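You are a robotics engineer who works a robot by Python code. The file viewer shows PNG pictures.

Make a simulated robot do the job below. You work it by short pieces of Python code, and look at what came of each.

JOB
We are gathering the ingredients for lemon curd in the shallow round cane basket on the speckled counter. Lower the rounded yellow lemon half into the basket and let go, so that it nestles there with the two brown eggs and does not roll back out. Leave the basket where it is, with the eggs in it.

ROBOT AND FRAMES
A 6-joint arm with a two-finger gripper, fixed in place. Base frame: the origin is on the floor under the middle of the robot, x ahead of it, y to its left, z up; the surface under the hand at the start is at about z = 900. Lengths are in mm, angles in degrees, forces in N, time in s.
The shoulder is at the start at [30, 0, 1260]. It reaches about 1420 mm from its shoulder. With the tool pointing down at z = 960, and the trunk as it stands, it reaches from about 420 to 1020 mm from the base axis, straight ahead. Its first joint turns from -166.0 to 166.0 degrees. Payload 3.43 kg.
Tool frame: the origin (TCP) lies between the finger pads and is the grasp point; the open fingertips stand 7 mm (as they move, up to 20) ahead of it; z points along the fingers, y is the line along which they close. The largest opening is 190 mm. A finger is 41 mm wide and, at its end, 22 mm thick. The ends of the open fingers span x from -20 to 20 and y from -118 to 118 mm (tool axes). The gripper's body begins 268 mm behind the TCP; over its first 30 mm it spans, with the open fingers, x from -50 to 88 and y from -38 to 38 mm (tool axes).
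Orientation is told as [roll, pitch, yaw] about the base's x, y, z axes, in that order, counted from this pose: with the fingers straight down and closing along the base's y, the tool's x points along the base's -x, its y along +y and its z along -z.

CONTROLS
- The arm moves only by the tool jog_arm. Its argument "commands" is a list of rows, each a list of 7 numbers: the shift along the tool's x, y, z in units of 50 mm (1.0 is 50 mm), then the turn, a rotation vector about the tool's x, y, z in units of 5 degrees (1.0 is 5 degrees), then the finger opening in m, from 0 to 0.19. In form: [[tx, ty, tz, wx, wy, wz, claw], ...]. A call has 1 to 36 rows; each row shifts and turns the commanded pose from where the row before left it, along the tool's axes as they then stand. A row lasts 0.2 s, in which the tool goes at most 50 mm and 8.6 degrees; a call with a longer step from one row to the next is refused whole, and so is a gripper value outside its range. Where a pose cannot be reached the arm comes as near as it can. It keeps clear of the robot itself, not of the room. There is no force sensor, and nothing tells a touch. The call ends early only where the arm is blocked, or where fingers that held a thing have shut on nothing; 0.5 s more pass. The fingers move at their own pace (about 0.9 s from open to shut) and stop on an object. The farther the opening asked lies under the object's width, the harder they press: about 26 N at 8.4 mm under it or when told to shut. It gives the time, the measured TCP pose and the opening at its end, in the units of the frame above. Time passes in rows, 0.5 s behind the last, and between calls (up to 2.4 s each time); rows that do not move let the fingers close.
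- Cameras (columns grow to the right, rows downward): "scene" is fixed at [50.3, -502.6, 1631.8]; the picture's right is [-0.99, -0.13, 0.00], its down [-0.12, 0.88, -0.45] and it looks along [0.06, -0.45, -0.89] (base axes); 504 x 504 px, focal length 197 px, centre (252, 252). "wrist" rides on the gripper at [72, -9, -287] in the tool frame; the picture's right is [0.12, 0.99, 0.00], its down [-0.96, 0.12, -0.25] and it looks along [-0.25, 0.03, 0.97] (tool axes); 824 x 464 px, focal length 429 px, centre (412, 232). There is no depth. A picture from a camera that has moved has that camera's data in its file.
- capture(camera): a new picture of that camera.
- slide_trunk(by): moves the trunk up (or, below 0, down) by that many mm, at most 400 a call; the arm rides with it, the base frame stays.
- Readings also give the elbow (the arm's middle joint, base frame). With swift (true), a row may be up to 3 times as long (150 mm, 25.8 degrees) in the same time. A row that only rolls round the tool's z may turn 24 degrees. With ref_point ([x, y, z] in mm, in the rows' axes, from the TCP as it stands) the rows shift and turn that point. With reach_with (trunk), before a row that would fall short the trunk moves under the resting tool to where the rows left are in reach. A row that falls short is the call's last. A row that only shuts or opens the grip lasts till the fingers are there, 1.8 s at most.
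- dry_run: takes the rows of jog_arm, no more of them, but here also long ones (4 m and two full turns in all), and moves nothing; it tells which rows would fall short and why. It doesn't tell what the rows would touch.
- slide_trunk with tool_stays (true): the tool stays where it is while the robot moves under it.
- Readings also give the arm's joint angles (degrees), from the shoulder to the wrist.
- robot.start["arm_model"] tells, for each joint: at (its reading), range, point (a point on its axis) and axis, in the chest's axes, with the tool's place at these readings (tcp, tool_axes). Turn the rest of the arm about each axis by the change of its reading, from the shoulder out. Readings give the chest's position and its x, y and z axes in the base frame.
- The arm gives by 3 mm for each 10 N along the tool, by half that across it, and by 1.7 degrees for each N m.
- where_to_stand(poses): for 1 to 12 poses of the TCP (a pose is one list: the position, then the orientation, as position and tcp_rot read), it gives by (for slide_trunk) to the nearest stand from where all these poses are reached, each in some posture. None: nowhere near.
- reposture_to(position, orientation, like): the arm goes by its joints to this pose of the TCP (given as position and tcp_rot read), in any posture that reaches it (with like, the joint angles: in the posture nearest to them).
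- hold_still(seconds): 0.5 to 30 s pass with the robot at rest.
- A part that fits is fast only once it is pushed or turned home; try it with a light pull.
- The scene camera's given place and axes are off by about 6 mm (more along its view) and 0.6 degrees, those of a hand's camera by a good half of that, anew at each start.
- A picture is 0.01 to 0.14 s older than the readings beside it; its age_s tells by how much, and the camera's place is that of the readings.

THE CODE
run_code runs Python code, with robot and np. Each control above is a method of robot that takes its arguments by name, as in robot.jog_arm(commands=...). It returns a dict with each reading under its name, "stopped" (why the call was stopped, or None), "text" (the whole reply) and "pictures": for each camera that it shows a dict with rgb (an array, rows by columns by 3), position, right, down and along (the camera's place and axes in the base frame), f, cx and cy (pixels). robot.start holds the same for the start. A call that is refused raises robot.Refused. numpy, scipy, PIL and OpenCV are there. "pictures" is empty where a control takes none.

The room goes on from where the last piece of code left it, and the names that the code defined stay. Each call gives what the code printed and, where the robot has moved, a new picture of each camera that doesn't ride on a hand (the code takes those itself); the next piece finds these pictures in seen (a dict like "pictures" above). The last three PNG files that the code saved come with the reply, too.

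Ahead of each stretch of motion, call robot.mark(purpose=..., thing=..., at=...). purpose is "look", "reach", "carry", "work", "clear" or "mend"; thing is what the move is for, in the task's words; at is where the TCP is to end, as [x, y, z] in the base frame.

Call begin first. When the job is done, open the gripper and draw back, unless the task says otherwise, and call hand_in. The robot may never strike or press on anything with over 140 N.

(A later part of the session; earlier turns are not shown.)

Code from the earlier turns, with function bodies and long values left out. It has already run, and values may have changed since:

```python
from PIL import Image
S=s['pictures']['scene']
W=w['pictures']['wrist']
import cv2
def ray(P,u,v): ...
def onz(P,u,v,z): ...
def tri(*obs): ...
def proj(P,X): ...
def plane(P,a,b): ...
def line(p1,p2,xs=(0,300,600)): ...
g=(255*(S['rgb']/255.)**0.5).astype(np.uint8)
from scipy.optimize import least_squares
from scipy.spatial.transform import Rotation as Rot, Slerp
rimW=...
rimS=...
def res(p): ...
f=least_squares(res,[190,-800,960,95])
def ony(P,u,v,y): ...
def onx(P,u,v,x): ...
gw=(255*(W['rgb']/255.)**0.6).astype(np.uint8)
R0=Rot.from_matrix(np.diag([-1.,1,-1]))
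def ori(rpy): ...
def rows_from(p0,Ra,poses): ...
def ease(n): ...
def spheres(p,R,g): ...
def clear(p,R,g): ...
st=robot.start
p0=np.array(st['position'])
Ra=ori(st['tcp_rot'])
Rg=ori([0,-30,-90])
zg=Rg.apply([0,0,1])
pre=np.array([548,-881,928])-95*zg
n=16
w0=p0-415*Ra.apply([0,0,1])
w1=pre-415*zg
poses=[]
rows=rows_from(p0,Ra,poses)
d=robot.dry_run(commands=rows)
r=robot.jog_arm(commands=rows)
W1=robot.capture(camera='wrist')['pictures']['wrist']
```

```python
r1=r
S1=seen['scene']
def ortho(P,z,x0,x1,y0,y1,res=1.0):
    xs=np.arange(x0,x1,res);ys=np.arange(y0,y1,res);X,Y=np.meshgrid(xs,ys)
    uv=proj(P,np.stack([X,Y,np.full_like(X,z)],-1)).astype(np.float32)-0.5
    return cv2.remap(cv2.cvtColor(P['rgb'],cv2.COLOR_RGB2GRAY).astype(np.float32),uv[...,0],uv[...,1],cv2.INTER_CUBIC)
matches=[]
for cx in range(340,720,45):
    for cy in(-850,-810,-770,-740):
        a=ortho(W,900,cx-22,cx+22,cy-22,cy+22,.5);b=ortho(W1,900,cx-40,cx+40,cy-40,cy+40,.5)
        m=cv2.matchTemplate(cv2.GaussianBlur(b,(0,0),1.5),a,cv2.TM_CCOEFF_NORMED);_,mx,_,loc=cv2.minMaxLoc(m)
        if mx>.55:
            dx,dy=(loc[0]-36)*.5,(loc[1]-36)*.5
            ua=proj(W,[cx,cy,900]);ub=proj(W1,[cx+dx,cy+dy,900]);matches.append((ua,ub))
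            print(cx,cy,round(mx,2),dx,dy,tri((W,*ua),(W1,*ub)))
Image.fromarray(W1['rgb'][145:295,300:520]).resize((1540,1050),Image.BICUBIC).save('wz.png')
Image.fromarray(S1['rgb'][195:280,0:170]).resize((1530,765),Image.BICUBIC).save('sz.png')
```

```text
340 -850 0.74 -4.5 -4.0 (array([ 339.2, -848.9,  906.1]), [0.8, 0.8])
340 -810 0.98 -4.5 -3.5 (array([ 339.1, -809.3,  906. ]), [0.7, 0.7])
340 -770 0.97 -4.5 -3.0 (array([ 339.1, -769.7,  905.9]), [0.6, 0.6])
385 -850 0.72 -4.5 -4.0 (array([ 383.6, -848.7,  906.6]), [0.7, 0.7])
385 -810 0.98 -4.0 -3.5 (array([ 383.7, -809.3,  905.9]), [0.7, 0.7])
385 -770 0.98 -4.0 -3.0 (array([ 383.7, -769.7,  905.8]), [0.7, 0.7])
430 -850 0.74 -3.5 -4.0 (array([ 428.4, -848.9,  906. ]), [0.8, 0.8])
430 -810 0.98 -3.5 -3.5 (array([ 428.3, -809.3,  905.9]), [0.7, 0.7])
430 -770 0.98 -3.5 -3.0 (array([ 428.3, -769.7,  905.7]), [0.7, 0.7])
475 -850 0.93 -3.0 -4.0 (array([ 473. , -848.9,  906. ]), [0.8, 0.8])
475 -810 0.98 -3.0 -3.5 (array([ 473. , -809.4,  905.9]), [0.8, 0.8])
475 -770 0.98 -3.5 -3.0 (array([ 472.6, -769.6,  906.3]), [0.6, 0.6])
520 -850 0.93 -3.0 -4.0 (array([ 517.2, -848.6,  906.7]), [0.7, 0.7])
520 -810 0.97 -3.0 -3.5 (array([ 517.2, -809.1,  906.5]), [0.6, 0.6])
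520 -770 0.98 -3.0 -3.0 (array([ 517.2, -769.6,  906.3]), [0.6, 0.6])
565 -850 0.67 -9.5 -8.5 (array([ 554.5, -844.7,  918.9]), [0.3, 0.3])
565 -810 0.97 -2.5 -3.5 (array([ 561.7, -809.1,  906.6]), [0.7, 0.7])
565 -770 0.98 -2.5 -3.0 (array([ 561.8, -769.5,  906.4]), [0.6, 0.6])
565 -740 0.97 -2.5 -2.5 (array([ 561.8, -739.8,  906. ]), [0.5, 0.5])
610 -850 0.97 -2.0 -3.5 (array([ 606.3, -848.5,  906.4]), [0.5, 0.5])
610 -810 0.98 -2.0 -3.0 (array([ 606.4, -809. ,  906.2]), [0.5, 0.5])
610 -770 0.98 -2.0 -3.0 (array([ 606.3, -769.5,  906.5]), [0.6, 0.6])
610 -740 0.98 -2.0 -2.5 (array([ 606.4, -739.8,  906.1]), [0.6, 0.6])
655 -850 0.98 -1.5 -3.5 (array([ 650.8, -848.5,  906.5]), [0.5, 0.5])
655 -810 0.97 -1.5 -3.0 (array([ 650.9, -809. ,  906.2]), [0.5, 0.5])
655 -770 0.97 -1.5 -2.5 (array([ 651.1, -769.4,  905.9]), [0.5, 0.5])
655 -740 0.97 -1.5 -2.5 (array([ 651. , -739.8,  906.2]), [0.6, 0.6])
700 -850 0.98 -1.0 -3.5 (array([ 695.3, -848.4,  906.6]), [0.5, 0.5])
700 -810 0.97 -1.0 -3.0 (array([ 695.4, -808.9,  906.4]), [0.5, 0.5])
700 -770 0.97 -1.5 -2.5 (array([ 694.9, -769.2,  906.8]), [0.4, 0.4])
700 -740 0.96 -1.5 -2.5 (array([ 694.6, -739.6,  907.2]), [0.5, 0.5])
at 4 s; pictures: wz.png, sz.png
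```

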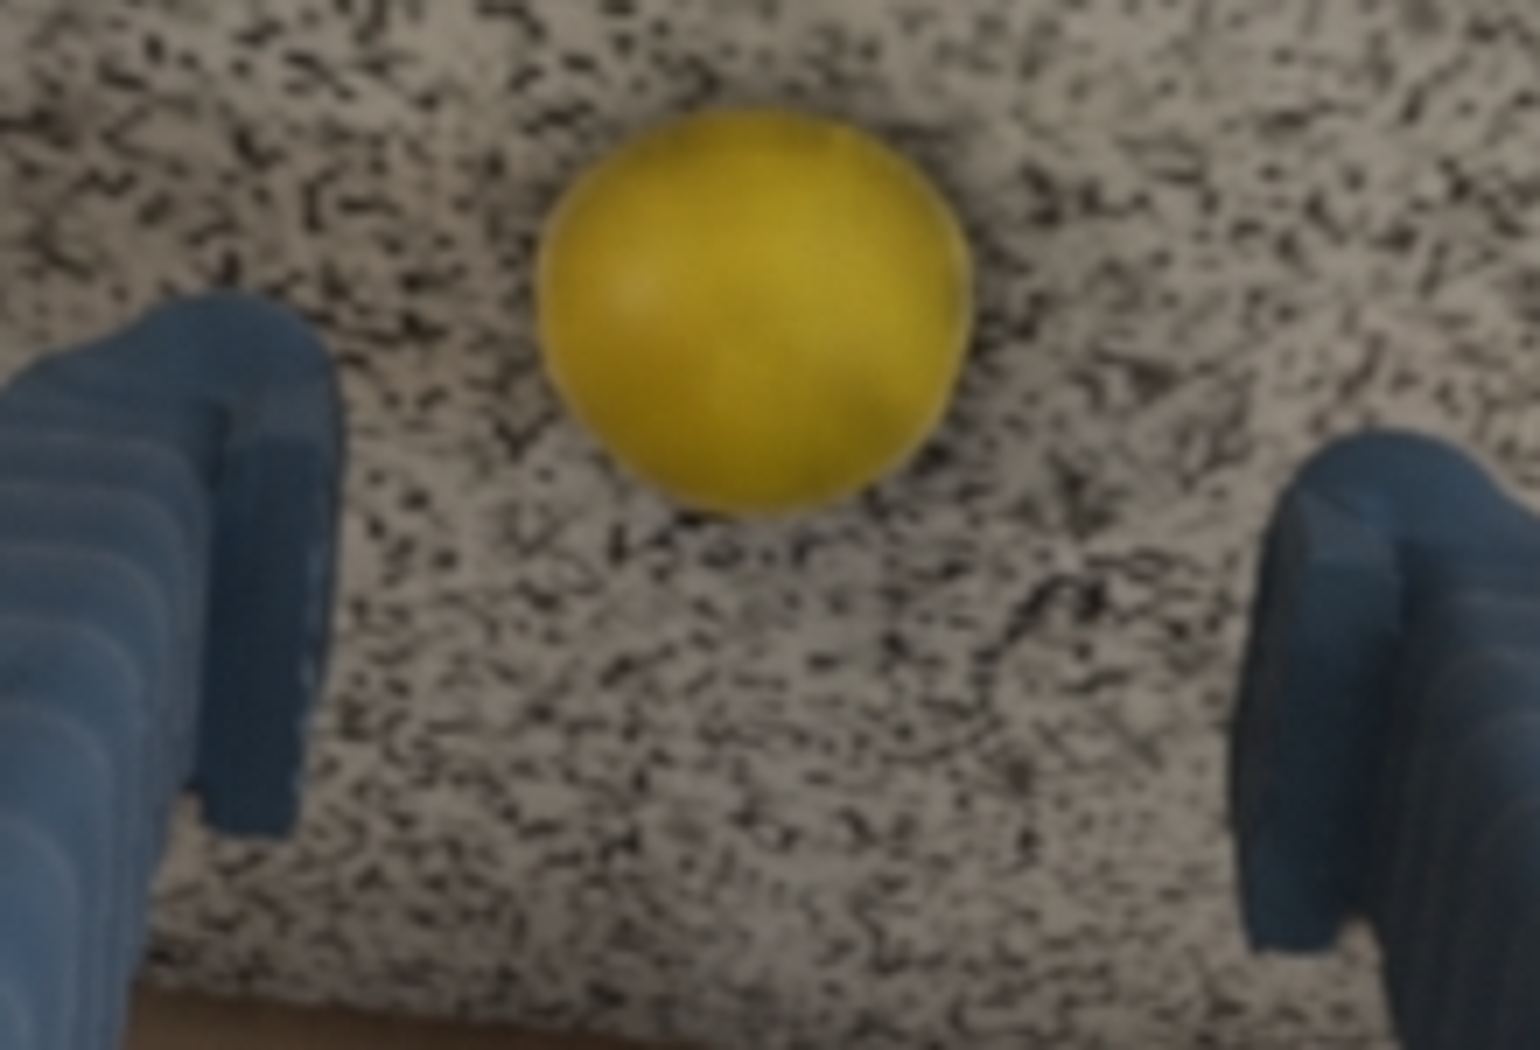

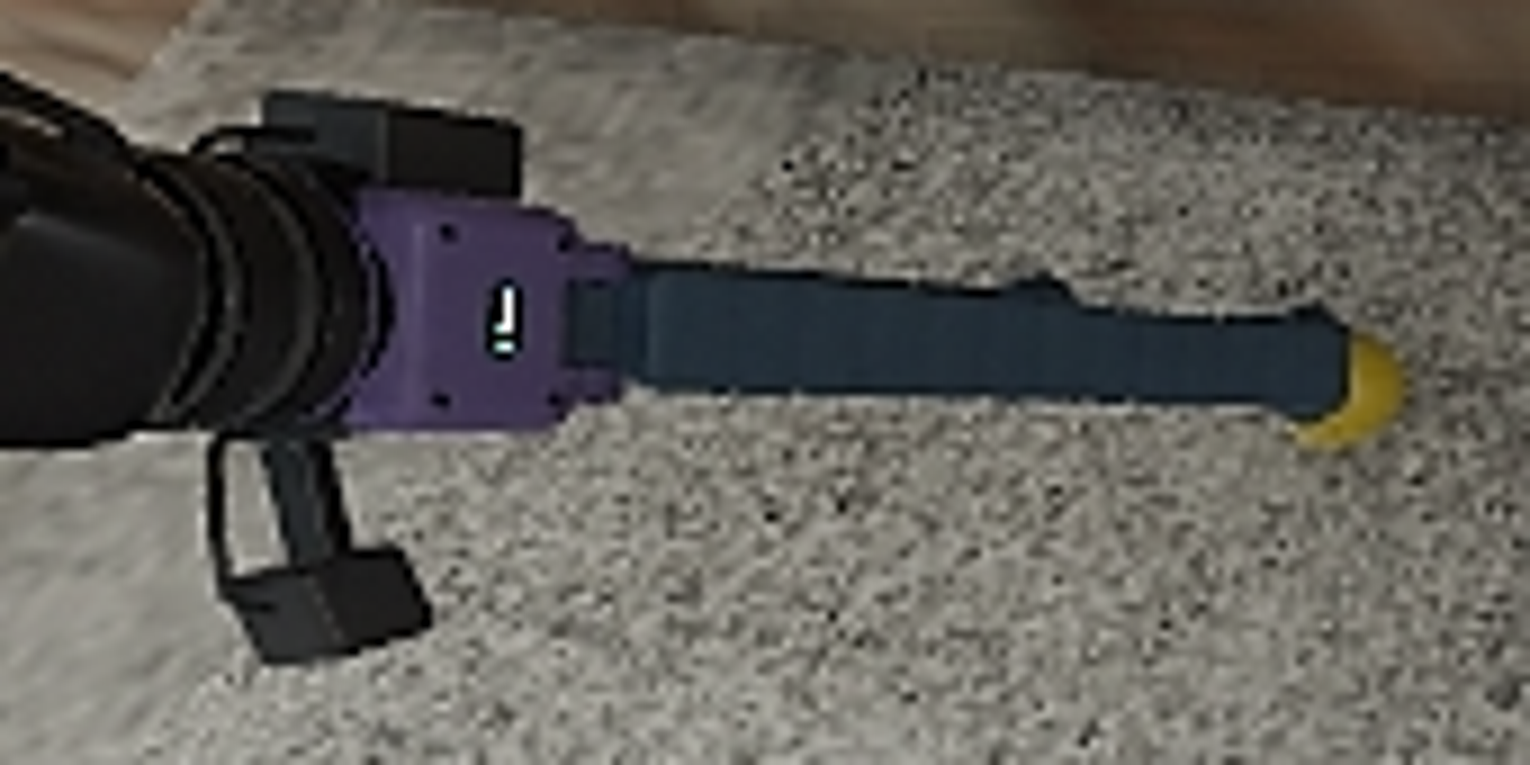

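```python
np.set_printoptions(suppress=True,precision=3)
def totool(P,rd):
    R=ori(rd['tcp_rot']).inv();p=np.array(rd['position'])
    return dict(P,position=R.apply(P['position']-p),right=R.apply(P['right']),down=R.apply(P['down']),along=R.apply(P['along']))
T0=totool(W,st);T1=totool(W1,r1)
print({k:v for k,v in T1.items() if k!='rgb'})
for nm,px in dict(Lb_in=(293,838),Lb_out=(205,835),Rb_in=(1250,950),Rb_out=(1335,953),Ltop=(232,294),Rtop=(1385,430),Lcorner=(300,440),Rcorner=(1305,560),Lc2=(320,395),Rc2=(1305,490)).items():
    u,v=px[0]/7+300,px[1]/7+145
    print(nm,[onz(T1,u,v,z).round(1) for z in(-25,0,17)])
for nm,px in dict(Lb_in=(540,672),Rb_in=(812,688),Ltop=(445,106),Rtop=(995,163)).items():
    u,v=(px[0]/7+190,px[1]/7+165) if nm[0]=='L' else ((px[0]-700)/7+535,px[1]/7+195)
    print(nm,[onz(T0,u,v,z).round(1) for z in(-35,-12,7)])
# scene outline of finger in the tool frame
TS=totool(S1,r1)
for px in[(1345,335),(1345,395),(1320,415),(1295,418),(1270,403),(1315,305),(1285,318),(1200,318),(1200,403)]:
    u,v=px[0]/9,px[1]/9+195
    print(px,[ony(TS,u,v,y).round(1) for y in(-45,-55,-67)])
g=(255*(S1['rgb']/255.)**0.5).astype(np.uint8)
Image.fromarray(g[218:252,105:165]).resize((1500,850),Image.BICUBIC).save('sz.png')
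g=(255*(S['rgb']/255.)**0.5).astype(np.uint8)
Image.fromarray(np.hstack([g[195:235,145:185],g[280:320,115:155]])).resize((1600,800),Image.BICUBIC).save('s.png')
```

```text
{'position': array([  71.029,   -8.457, -288.267]), 'right': array([0.121, 0.993, 0.001]), 'down': array([-0.962,  0.117, -0.247]), 'along': array([-0.245,  0.028,  0.969]), 'f': 429.2, 'cx': 412.0, 'cy': 232.0, 'age_s': 0.054}
Lb_in [array([-22.7, -43.1, -25. ]), array([-31.6, -46.3,   0. ]), array([-37.6, -48.6,  17. ])]
Lb_out [array([-23.4, -51.1, -25. ]), array([-32.3, -55.2,   0. ]), array([-38.4, -58. ,  17. ])]
Rb_in [array([-22.9,  46.3, -25. ]), array([-31.8,  51.5,   0. ]), array([-37.8,  55. ,  17. ])]
Rb_out [array([-22.2,  54.2, -25. ]), array([-31. ,  60.1,   0. ]), array([-37.1,  64.2,  17. ])]
Ltop [array([ 27. , -52.5, -25. ]), array([ 22.8, -56.6,   0. ]), array([ 19.9, -59.5,  17. ])]
Rtop [array([ 27.2,  50.4, -25. ]), array([23.1, 56. ,  0. ]), array([20.2, 59.8, 17. ])]
Lcorner [array([ 14.6, -45.4, -25. ]), array([  9.3, -49. ,   0. ]), array([  5.7, -51.3,  17. ])]
Rcorner [array([ 14.6,  45.3, -25. ]), array([ 9.3, 50.4,  0. ]), array([ 5.6, 53.8, 17. ])]
Lc2 [array([ 18.9, -44. , -25. ]), array([ 14. , -47.4,   0. ]), array([ 10.6, -49.7,  17. ])]
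Rc2 [array([ 21. ,  44.2, -25. ]), array([16.2, 49.2,  0. ]), array([13. , 52.6, 17. ])]
Lb_in [array([-21. , -88.7, -35. ]), array([-29.4, -95.8, -12. ]), array([ -36.5, -101.7,    7. ])]
Rb_in [array([-21.1,  89.5, -35. ]), array([-29.6,  98.5, -12. ]), array([-36.6, 106. ,   7. ])]
Ltop [array([ 28.2, -98.4, -35. ]), array([  24.2, -106.4,  -12. ]), array([  20.8, -113.1,    7. ])]
Rtop [array([ 28.3,  95.4, -35. ]), array([ 24.3, 105.1, -12. ]), array([ 21., 113.,   7.])]
(1345, 335) [array([-10.5, -45. ,  44.4]), array([-10.8, -55. ,  27.9]), array([-11.3, -67. ,   8.2])]
(1345, 395) [array([ 15.7, -45. ,  48.2]), array([ 14.8, -55. ,  31.7]), array([ 13.7, -67. ,  11.8])]
(1320, 415) [array([ 24.6, -45. ,  31.2]), array([ 23.5, -55. ,  15. ]), array([ 22.1, -67. ,  -4.4])]
(1295, 418) [array([ 25.9, -45. ,  13.8]), array([ 24.7, -55. ,  -2. ]), array([ 23.4, -67. , -20.9])]
(1270, 403) [array([ 19.7, -45. ,  -3.7]), array([ 18.7, -55. , -19.1]), array([ 17.5, -67. , -37.6])]
(1315, 305) [array([-22.1, -45. ,  21.1]), array([-22.1, -55. ,   5.1]), array([-22.3, -67. , -14.1])]
(1285, 318) [array([-15.4, -45. ,   1.5]), array([-15.7, -55. , -14.1]), array([-16. , -67. , -32.7])]
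(1200, 318) [array([-12.4, -45. , -50.6]), array([-12.7, -55. , -65. ]), array([-13.1, -67. , -82.3])]
(1200, 403) [array([ 20.2, -45. , -46.7]), array([ 19.1, -55. , -61.2]), array([ 17.9, -67. , -78.5])]
at 4 s; pictures: sz.png, s.png
```

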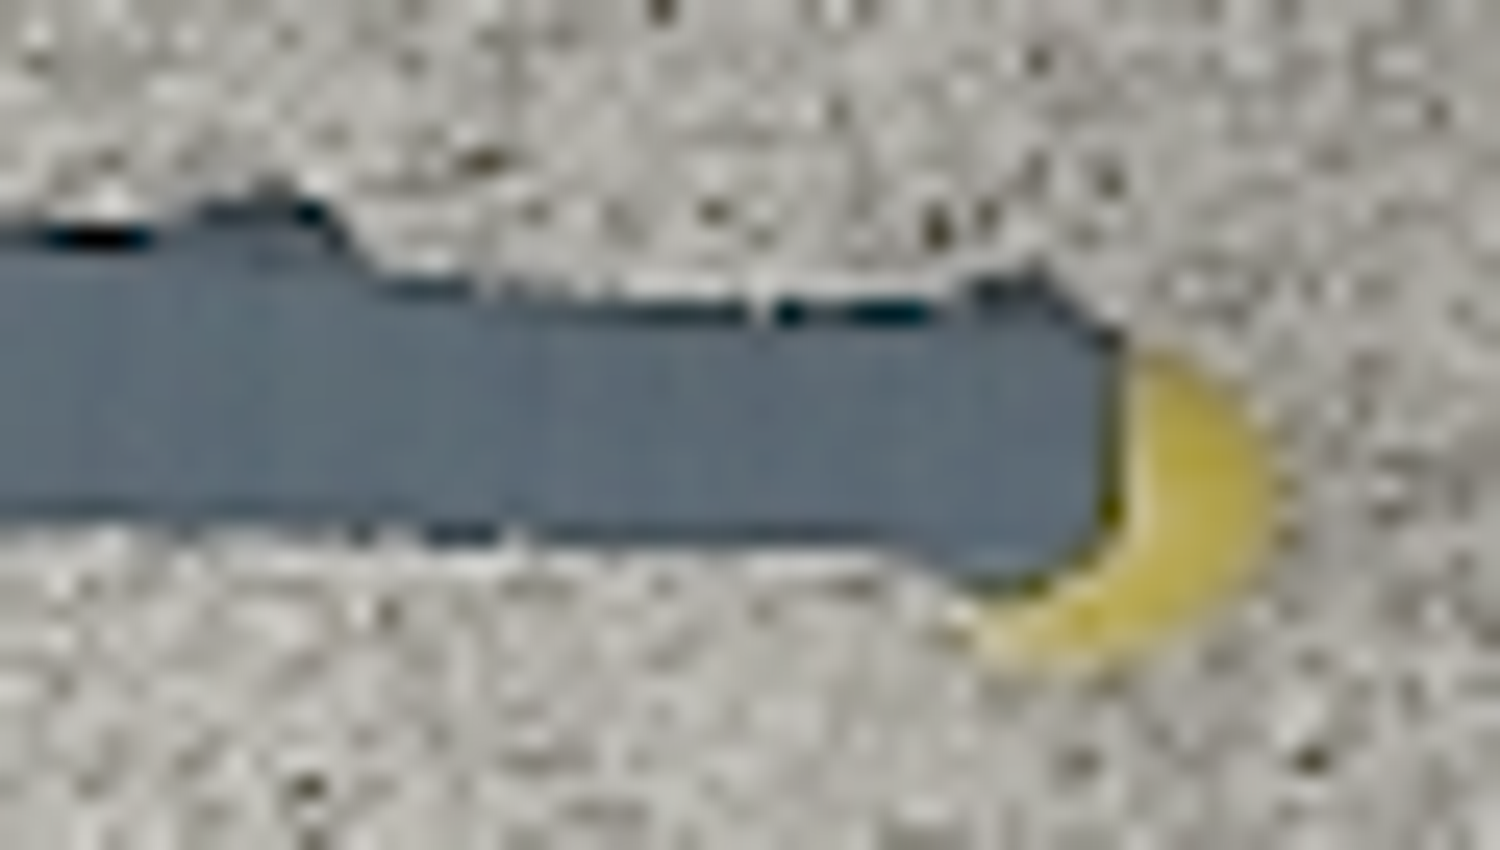

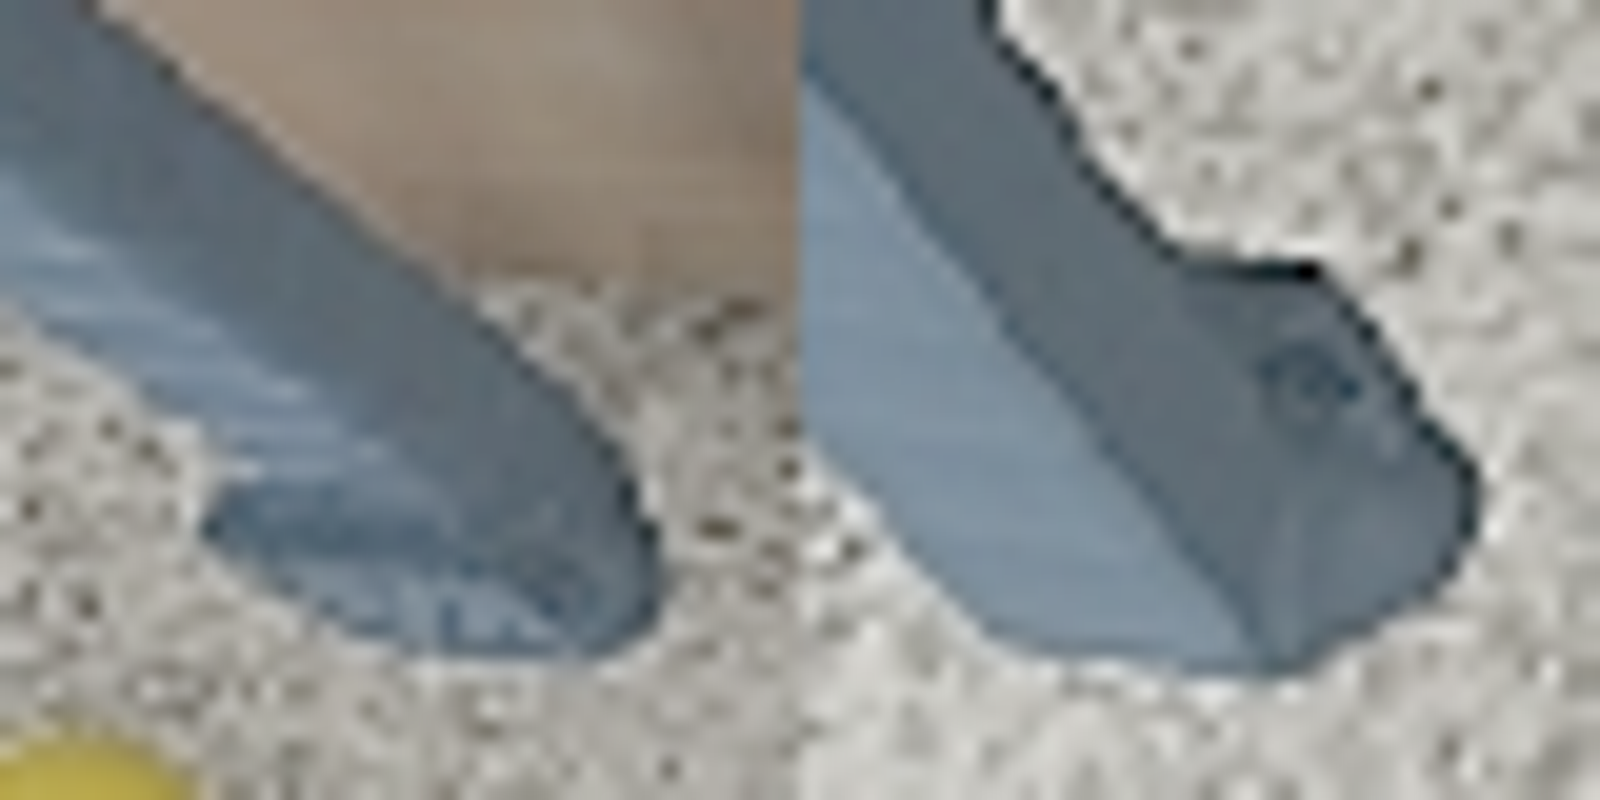

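```python
def match(Pa,Pb,z,pts,h=20,sr=10,thr=.9):
    out=[]
    for cx,cy in pts:
        a=ortho(Pa,z,cx-h,cx+h,cy-h,cy+h,.5);b=ortho(Pb,z,cx-h-sr,cx+h+sr,cy-h-sr,cy+h+sr,.5)
        m=cv2.matchTemplate(cv2.GaussianBlur(b,(0,0),1.2),a,cv2.TM_CCOEFF_NORMED);_,mx,_,(i,j)=cv2.minMaxLoc(m)
        if mx>thr and a.std()>5 and 0<i<m.shape[1]-1 and 0<j<m.shape[0]-1:
            di=.5*(m[j,i-1]-m[j,i+1])/(m[j,i-1]-2*m[j,i]+m[j,i+1]);dj=.5*(m[j-1,i]-m[j+1,i])/(m[j-1,i]-2*m[j,i]+m[j+1,i])
            out.append((proj(Pa,[cx,cy,z]),proj(Pb,[cx+(i+di-2*sr)*.5,cy+(j+dj-2*sr)*.5,z])))
    return out
M01=match(W,W1,906,[(x,y) for x in range(200,760,35) for y in range(-1020,-700,30)]);print(len(M01))
def adj(P,rd,d):
    R=ori(rd['tcp_rot']) if rd else Rot.identity()
    Q=Rot.from_rotvec(R.apply(np.radians(d[3:6])))
    return dict(P,position=P['position']+R.apply(d[:3]),right=Q.apply(P['right']),down=Q.apply(P['down']),along=Q.apply(P['along']))
def resid(x):
    d=x[:6];z=x[6];e=x[7:13]
    A=adj(W,st,d);B=adj(adj(W1,r1,d),r1,e)
    rr=[]
    for ua,ub in M01: rr+=list((onz(A,*ua,z)-onz(B,*ub,z))[:2]/0.3)
    T=adj(T0,None,d)
    L=onz(T,445/7+190,106/7+165,6);Rr=onz(T,295/7+535,163/7+195,6)
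    rr+=[(L[0]-20)/.8,(Rr[0]-20)/.8,(L[1]+Rr[1])/2/1.0,(L[0]-Rr[0])/.4]
    rr+=list(d[:3]/[2.5,2.5,4])+list(d[3:]/.3)+list(e[:3]/.6)+list(e[3:]/.08)
    return rr
f=least_squares(resid,np.r_[np.zeros(6),904,np.zeros(6)])
C=np.linalg.inv(f.jac.T@f.jac);print(f.x,np.sqrt(np.diag(C)),np.std(f.fun[:2*len(M01)])*.3)
dcal=f.x[:6];zc=f.x[6]
Wc=adj(W,st,dcal);W1c=adj(adj(W1,r1,dcal),r1,f.x[7:])
def ymask(P):
    h=cv2.cvtColor(P['rgb'],cv2.COLOR_RGB2HSV)
    return ((h[...,0]>18)&(h[...,0]<35)&(h[...,1]>120)&(h[...,2]>60)).astype(np.uint8)
def contour(P,uv):
    cs,_=cv2.findContours(ymask(P),cv2.RETR_EXTERNAL,cv2.CHAIN_APPROX_NONE)
    return [c for c in cs if cv2.pointPolygonTest(c,uv,False)>0][0][:,0]+.5
c1=contour(W1,(408,189));c0=contour(W,(255,325))
th,ph=np.meshgrid(np.linspace(0,2*np.pi,90),np.linspace(0,np.pi/2,30))
U=np.stack([np.cos(th)*np.cos(ph),np.sin(th)*np.cos(ph),np.sin(ph)],-1).reshape(-1,3)
def rl(p):
    X=U*[p[2],p[2],p[3]]+[p[0],p[1],zc];rr=[]
    for P,c,angs in((W1c,c1,np.arange(0,360,15)),(Wc,c0,np.arange(-105,106,15))):
        D=np.stack([np.cos(np.radians(angs)),np.sin(np.radians(angs))])
        rr+=list((proj(P,X)@D).max(0)-(c@D).max(0)-.4)
    return rr
fl=least_squares(rl,[546,-876,28,28]);print('lemon',fl.x,np.round(fl.fun,1))
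```

```text
67
[ -2.225  -3.003  -1.051  -0.212   0.173  -0.082 912.555  -0.03   -0.505
  -0.622   0.215  -0.017   0.078] [0.574 0.801 1.802 0.059 0.046 0.088 1.774 0.584 0.549 0.519 0.069 0.059
 0.02 ] 0.7205543149895918
lemon [ 540.561 -876.629   29.298   33.271] [ 1.1 -0.3 -0.8  0.3 -0.4  0.5  0.4 -0.5  0.6  0.1 -0.5 -1.2 -0.7 -1.
  0.4  1.1  1.   0.7  0.6  0.3  0.2  0.4  0.9  0.8  1.1  0.1  0.3 -0.1
  0.1 -0.2 -0.5 -0.6 -0.8 -1.8 -1.5 -1.5 -0.3 -0.5  0.3]
at 4 s; pictures: none, as the robot has not moved
```

```python
e_=np.linalg.norm(f.fun[:2*len(M01)].reshape(-1,2)*.3,axis=1);print(np.round(e_,1))
zz=np.array([tri((W,*a),(W1,*b))[0] for a,b in M01]);print(zz[:,2])
M01=[m for m,z in zip(M01,zz[:,2]) if abs(z-906.2)<1.2]
f=least_squares(resid,np.r_[np.zeros(6),904,np.zeros(6)])
C=np.linalg.inv(f.jac.T@f.jac);print(f.x,np.sqrt(np.diag(C)),np.std(f.fun[:2*len(M01)])*.3,f.fun[2*len(M01):])
dcal=f.x[:6];zc=f.x[6]
Wc=adj(W,st,dcal);W1c=adj(adj(W1,r1,dcal),r1,f.x[7:])
fl=least_squares(rl,[546,-876,28,28]);print('lemon',fl.x,np.round(fl.fun,1))
```

```text
[0.2 0.1 0.1 0.2 0.1 0.1 0.1 0.2 0.2 0.1 0.1 0.3 0.2 0.2 0.1 0.1 0.  0.1
 0.3 0.3 0.3 0.1 0.1 0.1 0.1 0.1 0.  0.1 0.1 0.1 0.3 0.2 0.1 0.1 0.1 0.2
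 0.1 0.1 0.  8.2 0.1 0.1 0.1 0.1 0.1 0.  0.3 0.3 0.2 0.1 0.1 0.3 0.3 0.2
 0.1 0.1 0.4 0.3 0.2 0.1 0.1 0.4 0.3 0.2 0.2 0.1 0.2]
[907.1 906.9 906.9 906.9 906.9 906.8 906.7 906.8 906.7 906.7 906.7 906.8
 906.7 906.6 906.6 906.4 906.3 906.3 906.7 906.7 906.5 906.2 906.1 906.2
 906.1 906.1 906.1 906.2 906.1 906.  906.  906.1 906.1 906.  905.9 906.2
 906.2 906.1 906.  912.5 906.2 906.1 906.  906.3 906.2 906.1 906.4 906.4
 906.3 906.3 906.3 906.6 906.5 906.6 906.5 906.4 906.7 906.7 906.7 906.7
 906.7 906.8 906.8 906.9 906.9 907.  907.1]
[ -1.37   -0.368  -0.818   0.031   0.062   0.07  907.787   0.143  -0.309
   0.348  -0.018   0.055   0.069] [0.575 0.809 1.81  0.059 0.046 0.089 1.784 0.584 0.55  0.52  0.069 0.059
 0.02 ] 0.03541750010367568 [-0.061 -0.131 -0.656  0.139 -0.548 -0.147 -0.204  0.103  0.206  0.233
  0.238 -0.515  0.58  -0.227  0.686  0.866]
lemon [ 543.254 -879.165   29.57    33.861] [ 1.1 -0.3 -0.8  0.4 -0.3  0.5  0.5 -0.5  0.6  0.1 -0.6 -1.2 -0.8 -1.
  0.4  1.1  1.   0.6  0.6  0.3  0.3  0.4  0.9  0.8  1.2  0.2  0.4 -0.
  0.2 -0.1 -0.5 -0.6 -0.8 -1.8 -1.5 -1.5 -0.4 -0.6  0.2]
at 4 s; pictures: none, as the robot has not moved
```

```python
grasp=np.array([543.4,-885,935.0])
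cur=(pre+np.array(r1['position']))/2
poses=[(cur+(grasp-cur)*s_,Rg,90-10*s_) for s_ in [.16,.40,.64,.82,.94,1.0]]
robot.mark(purpose='reach',thing='lemon half',at=grasp.tolist())
r2=robot.jog_arm(commands=rows_from(cur,Rg,poses));print(r2['text'])
W2=robot.capture(camera='wrist')['pictures']['wrist']
Image.fromarray(W2['rgb']).resize((1648,928),Image.LANCZOS).save('w.png')
```

```text
time_s: 6.0
position: [544.8, -884.5, 934.9]
tcp_rot: [0.1, -30.0, -89.8]
finger_gap: 79.9
joint angles: [52.9, 55.5, 0.0, 75.7, -37.6, 29.3, 66.9]
elbow: [328.7, -395.0, 1545.0]
joints allow a turn about the tool's z of: [100.0, -240.0]
trunk travel left (down, up): [-237.0, 203.0]
chest position: [1.2, 0.2, 1259.4]
chest axes: [[1.0, -0.0001, -0.0009], [0.0001, 1.0, 0.0002], [0.0009, -0.0002, 1.0]]
at 6 s; pictures: scene, w.png
```

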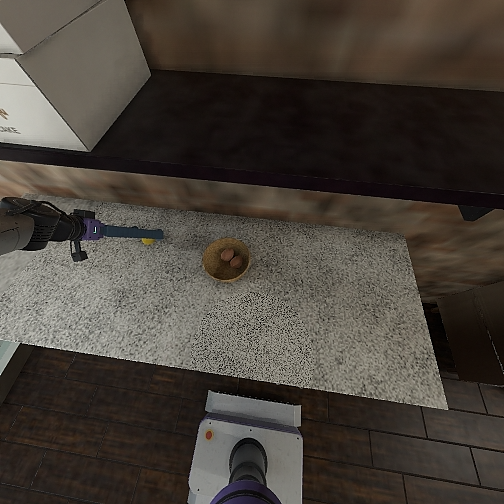

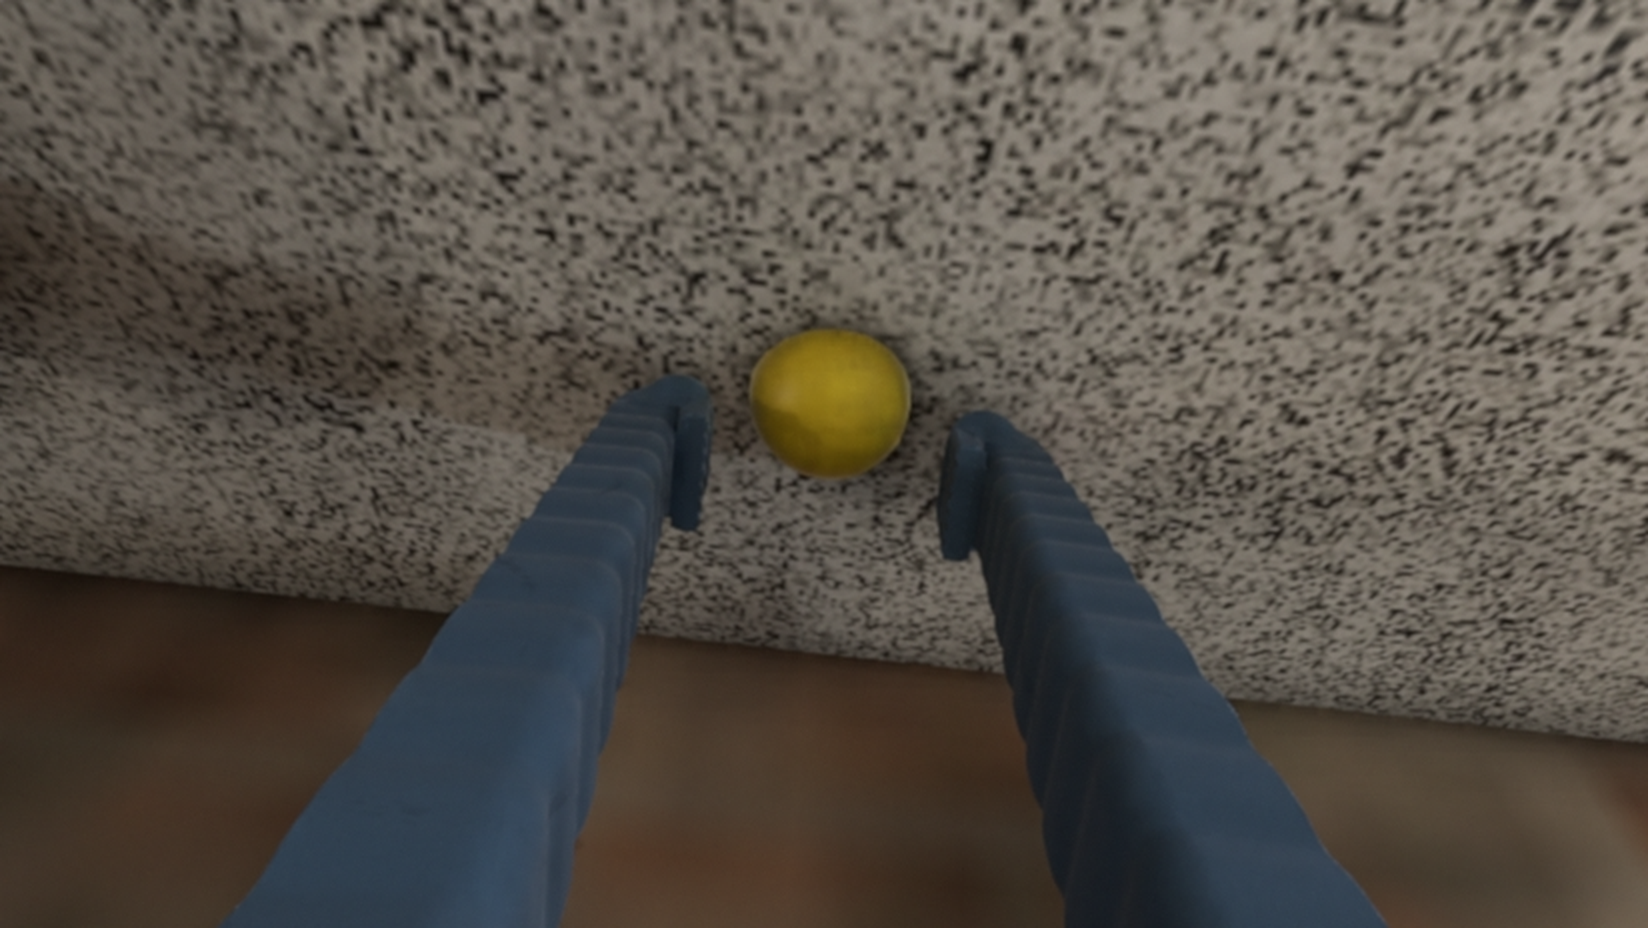

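```python
M02=match(W,W2,906,[(x,y) for x in range(330,760,35) for y in range(-1020,-740,30)])
zz=np.array([tri((W,*a),(W2,*b))[0][2] for a,b in M02]);print(zz)
M02=[m for m,z in zip(M02,zz) if abs(z-np.median(zz))<1.2]
def res2(e):
    B=adj(adj(W2,r2,dcal),r2,e);rr=[]
    for ua,ub in M02: rr+=list((onz(Wc,*ua,zc)-onz(B,*ub,zc))[:2]/0.2)
    return rr+list(e[:3]/1)+list(e[3:]/.15)
f2=least_squares(res2,np.zeros(6));print(f2.x)
W2c=adj(adj(W2,r2,dcal),r2,f2.x)
c2=contour(W2,(415,200))
def rl2(p):
    rad=np.cos(ph)**p[5];X=np.stack([np.cos(th)*rad*p[2],np.sin(th)*rad*p[3],np.sin(ph)*p[4]],-1).reshape(-1,3)+[p[0],p[1],zc];rr=[]
    for P,c,angs in((W2c,c2,np.arange(0,360,15)),(W1c,c1,np.arange(0,360,15)),(Wc,c0,np.arange(-105,106,15))):
        D=np.stack([np.cos(np.radians(angs)),np.sin(np.radians(angs))])
        rr+=list((proj(P,X)@D).max(0)-(c@D).max(0)-.4)
    return rr
fl=least_squares(rl2,[546,-876,28,28,33,1]);print('lemon',fl.x,np.round(fl.fun,1))
print('lemon base centre in tool',ori(r2['tcp_rot']).inv().apply(np.r_[fl.x[:2],zc]-r2['position']))
g=(255*(W2['rgb']/255.)**0.7).astype(np.uint8)
Image.fromarray(g[145:295,300:520]).resize((1540,1050),Image.BICUBIC).save('wz.png')
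S2=seen['scene']
Image.fromarray(S2['rgb'][220:256,115:175]).resize((1500,900),Image.BICUBIC).save('sz.png')
```

```text
[903.8 903.8 903.7 903.6 903.5 903.8 903.7 903.6 903.4 903.4 903.4 903.3
 903.3 903.3 903.3 903.2 903.2 917.7 903.1 903.1 903.  902.9 902.8 902.7
 902.7 902.9 902.7 902.6 902.4 902.8 902.6 902.4 901.9 902.8 902.5 902.1
 901.7 901.1 903.  902.7 902.6 902. ]
[-1.779 -0.59  -0.506  0.048  0.043 -0.021]
lemon [ 543.144 -878.707   28.52    29.008   19.893    0.14 ] [ 1.1 -0.5 -0.3  1.3 -0.4 -0.6 -0.1  0.   0.6  0.6  1.4  1.   0.4  0.1
  0.2 -0.5  0.3  0.4  0.9  0.3 -0.1  0.1  1.2  1.3 -0.1 -1.1 -0.7  0.6
 -0.4 -0.  -0.4 -1.3  0.2  0.3 -0.1 -1.1 -1.4 -2.  -0.4  0.5  0.6  0.5
  0.5  0.2 -0.  -0.1  0.1 -0.2  0.5 -0.4 -0.2 -0.4 -0.1 -0.3 -0.6 -0.7
 -0.9 -2.  -1.7 -1.3 -0.  -0.4  0.2]
lemon base centre in tool [18.578 -1.672 20.578]
at 6 s; pictures: wz.png, sz.png
```

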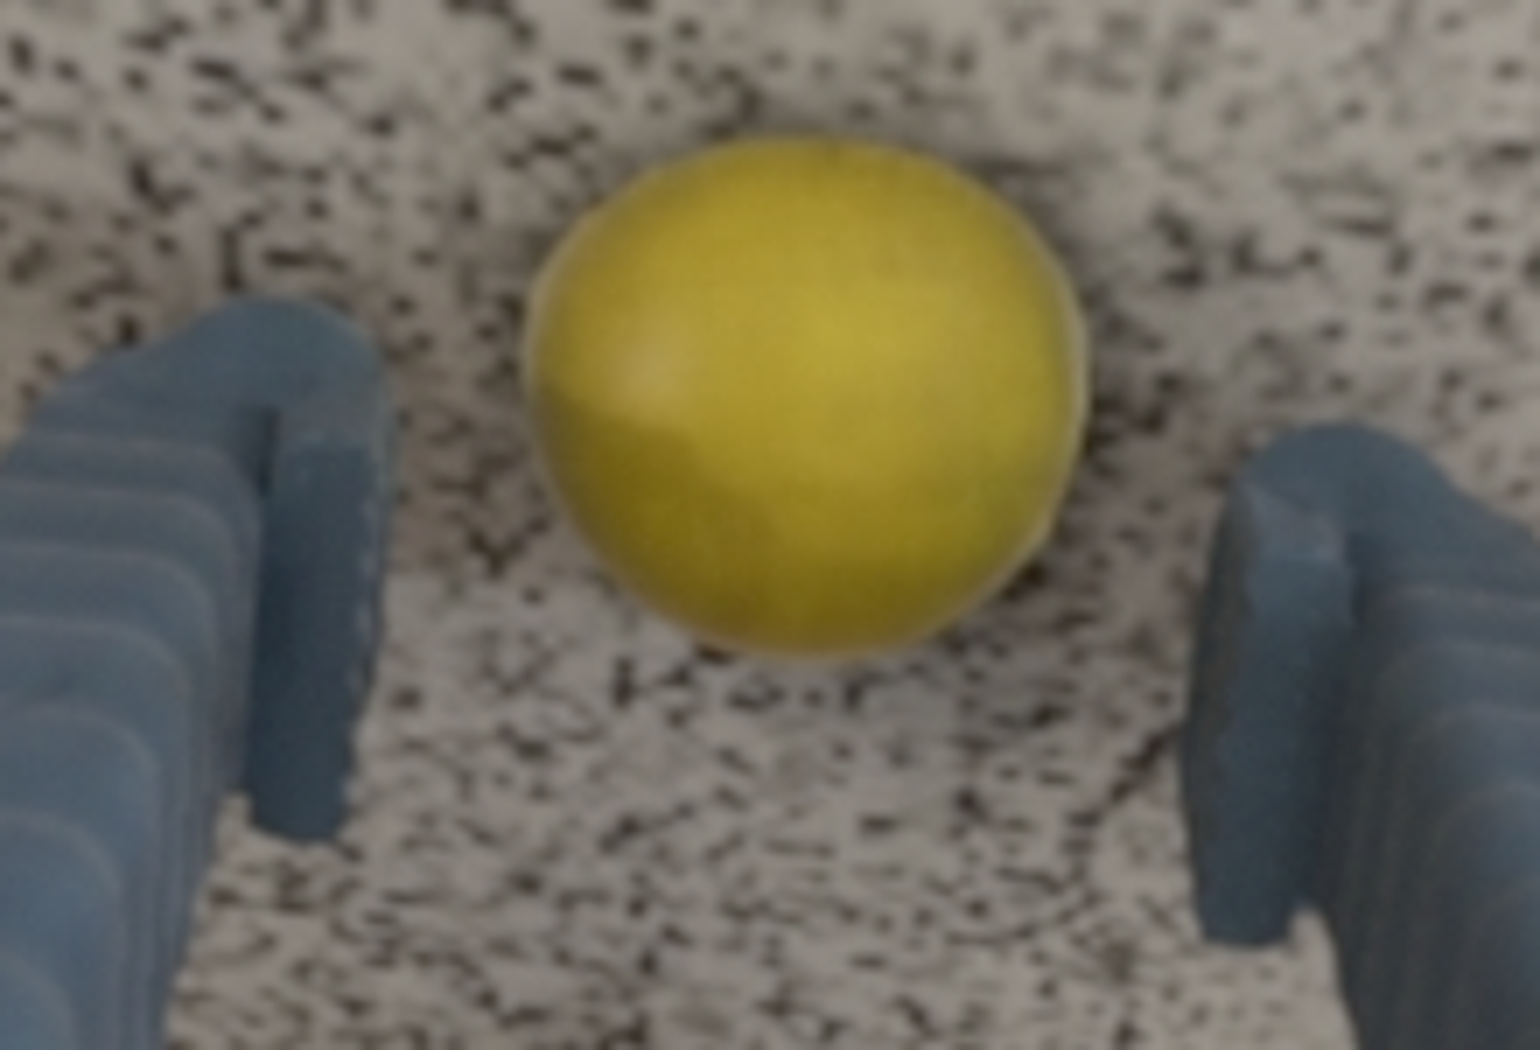

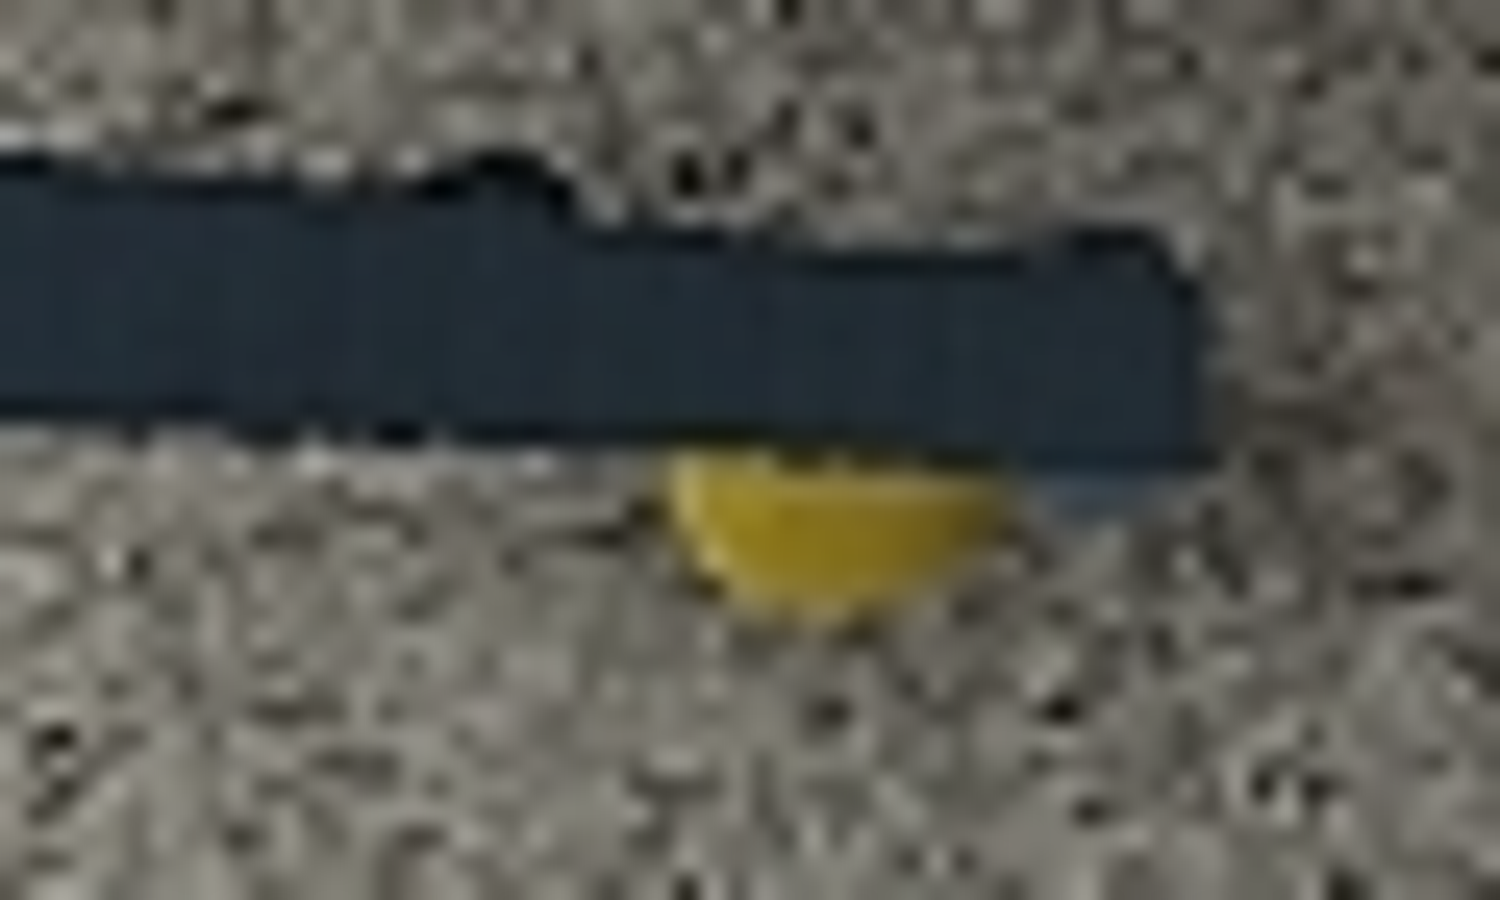

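```python
g2=grasp+[0,5,-2.5]
poses=[(grasp+(g2-grasp)*.6,Rg,73),(g2,Rg,66),(g2,Rg,48),(g2,Rg,48)]
robot.mark(purpose='reach',thing='lemon half',at=g2.tolist())
r3=robot.jog_arm(commands=rows_from(grasp,Rg,poses));print(r3['text'])
W3=robot.capture(camera='wrist')['pictures']['wrist']
g=(255*(W3['rgb']/255.)**0.7).astype(np.uint8)
Image.fromarray(g[145:295,300:520]).resize((1540,1050),Image.BICUBIC).save('wz.png')
g=(255*(W['rgb']/255.)**0.6).astype(np.uint8)
Image.fromarray(g[0:160,215:405]).resize((1330,1120),Image.BICUBIC).save('w.png')
g=(255*(W1['rgb']/255.)**0.6).astype(np.uint8)
Image.fromarray(g[0:220,0:120]).resize((600,1100),Image.BICUBIC).save('s.png')
```

```text
time_s: 7.5
position: [542.9, -879.4, 935.0]
tcp_rot: [0.0, -30.1, -89.9]
finger_gap: 48.4
joint angles: [52.7, 55.2, 0.0, 76.6, -38.5, 28.9, 68.1]
elbow: [328.7, -392.1, 1548.1]
joints allow a turn about the tool's z of: [100.0, -240.0]
trunk travel left (down, up): [-237.0, 203.0]
chest position: [1.0, 0.4, 1259.4]
chest axes: [[1.0, 0.0, -0.0007], [0.0, 1.0, 0.0001], [0.0007, -0.0001, 1.0]]
at 8 s; pictures: scene, wz.png, w.png, s.png
```

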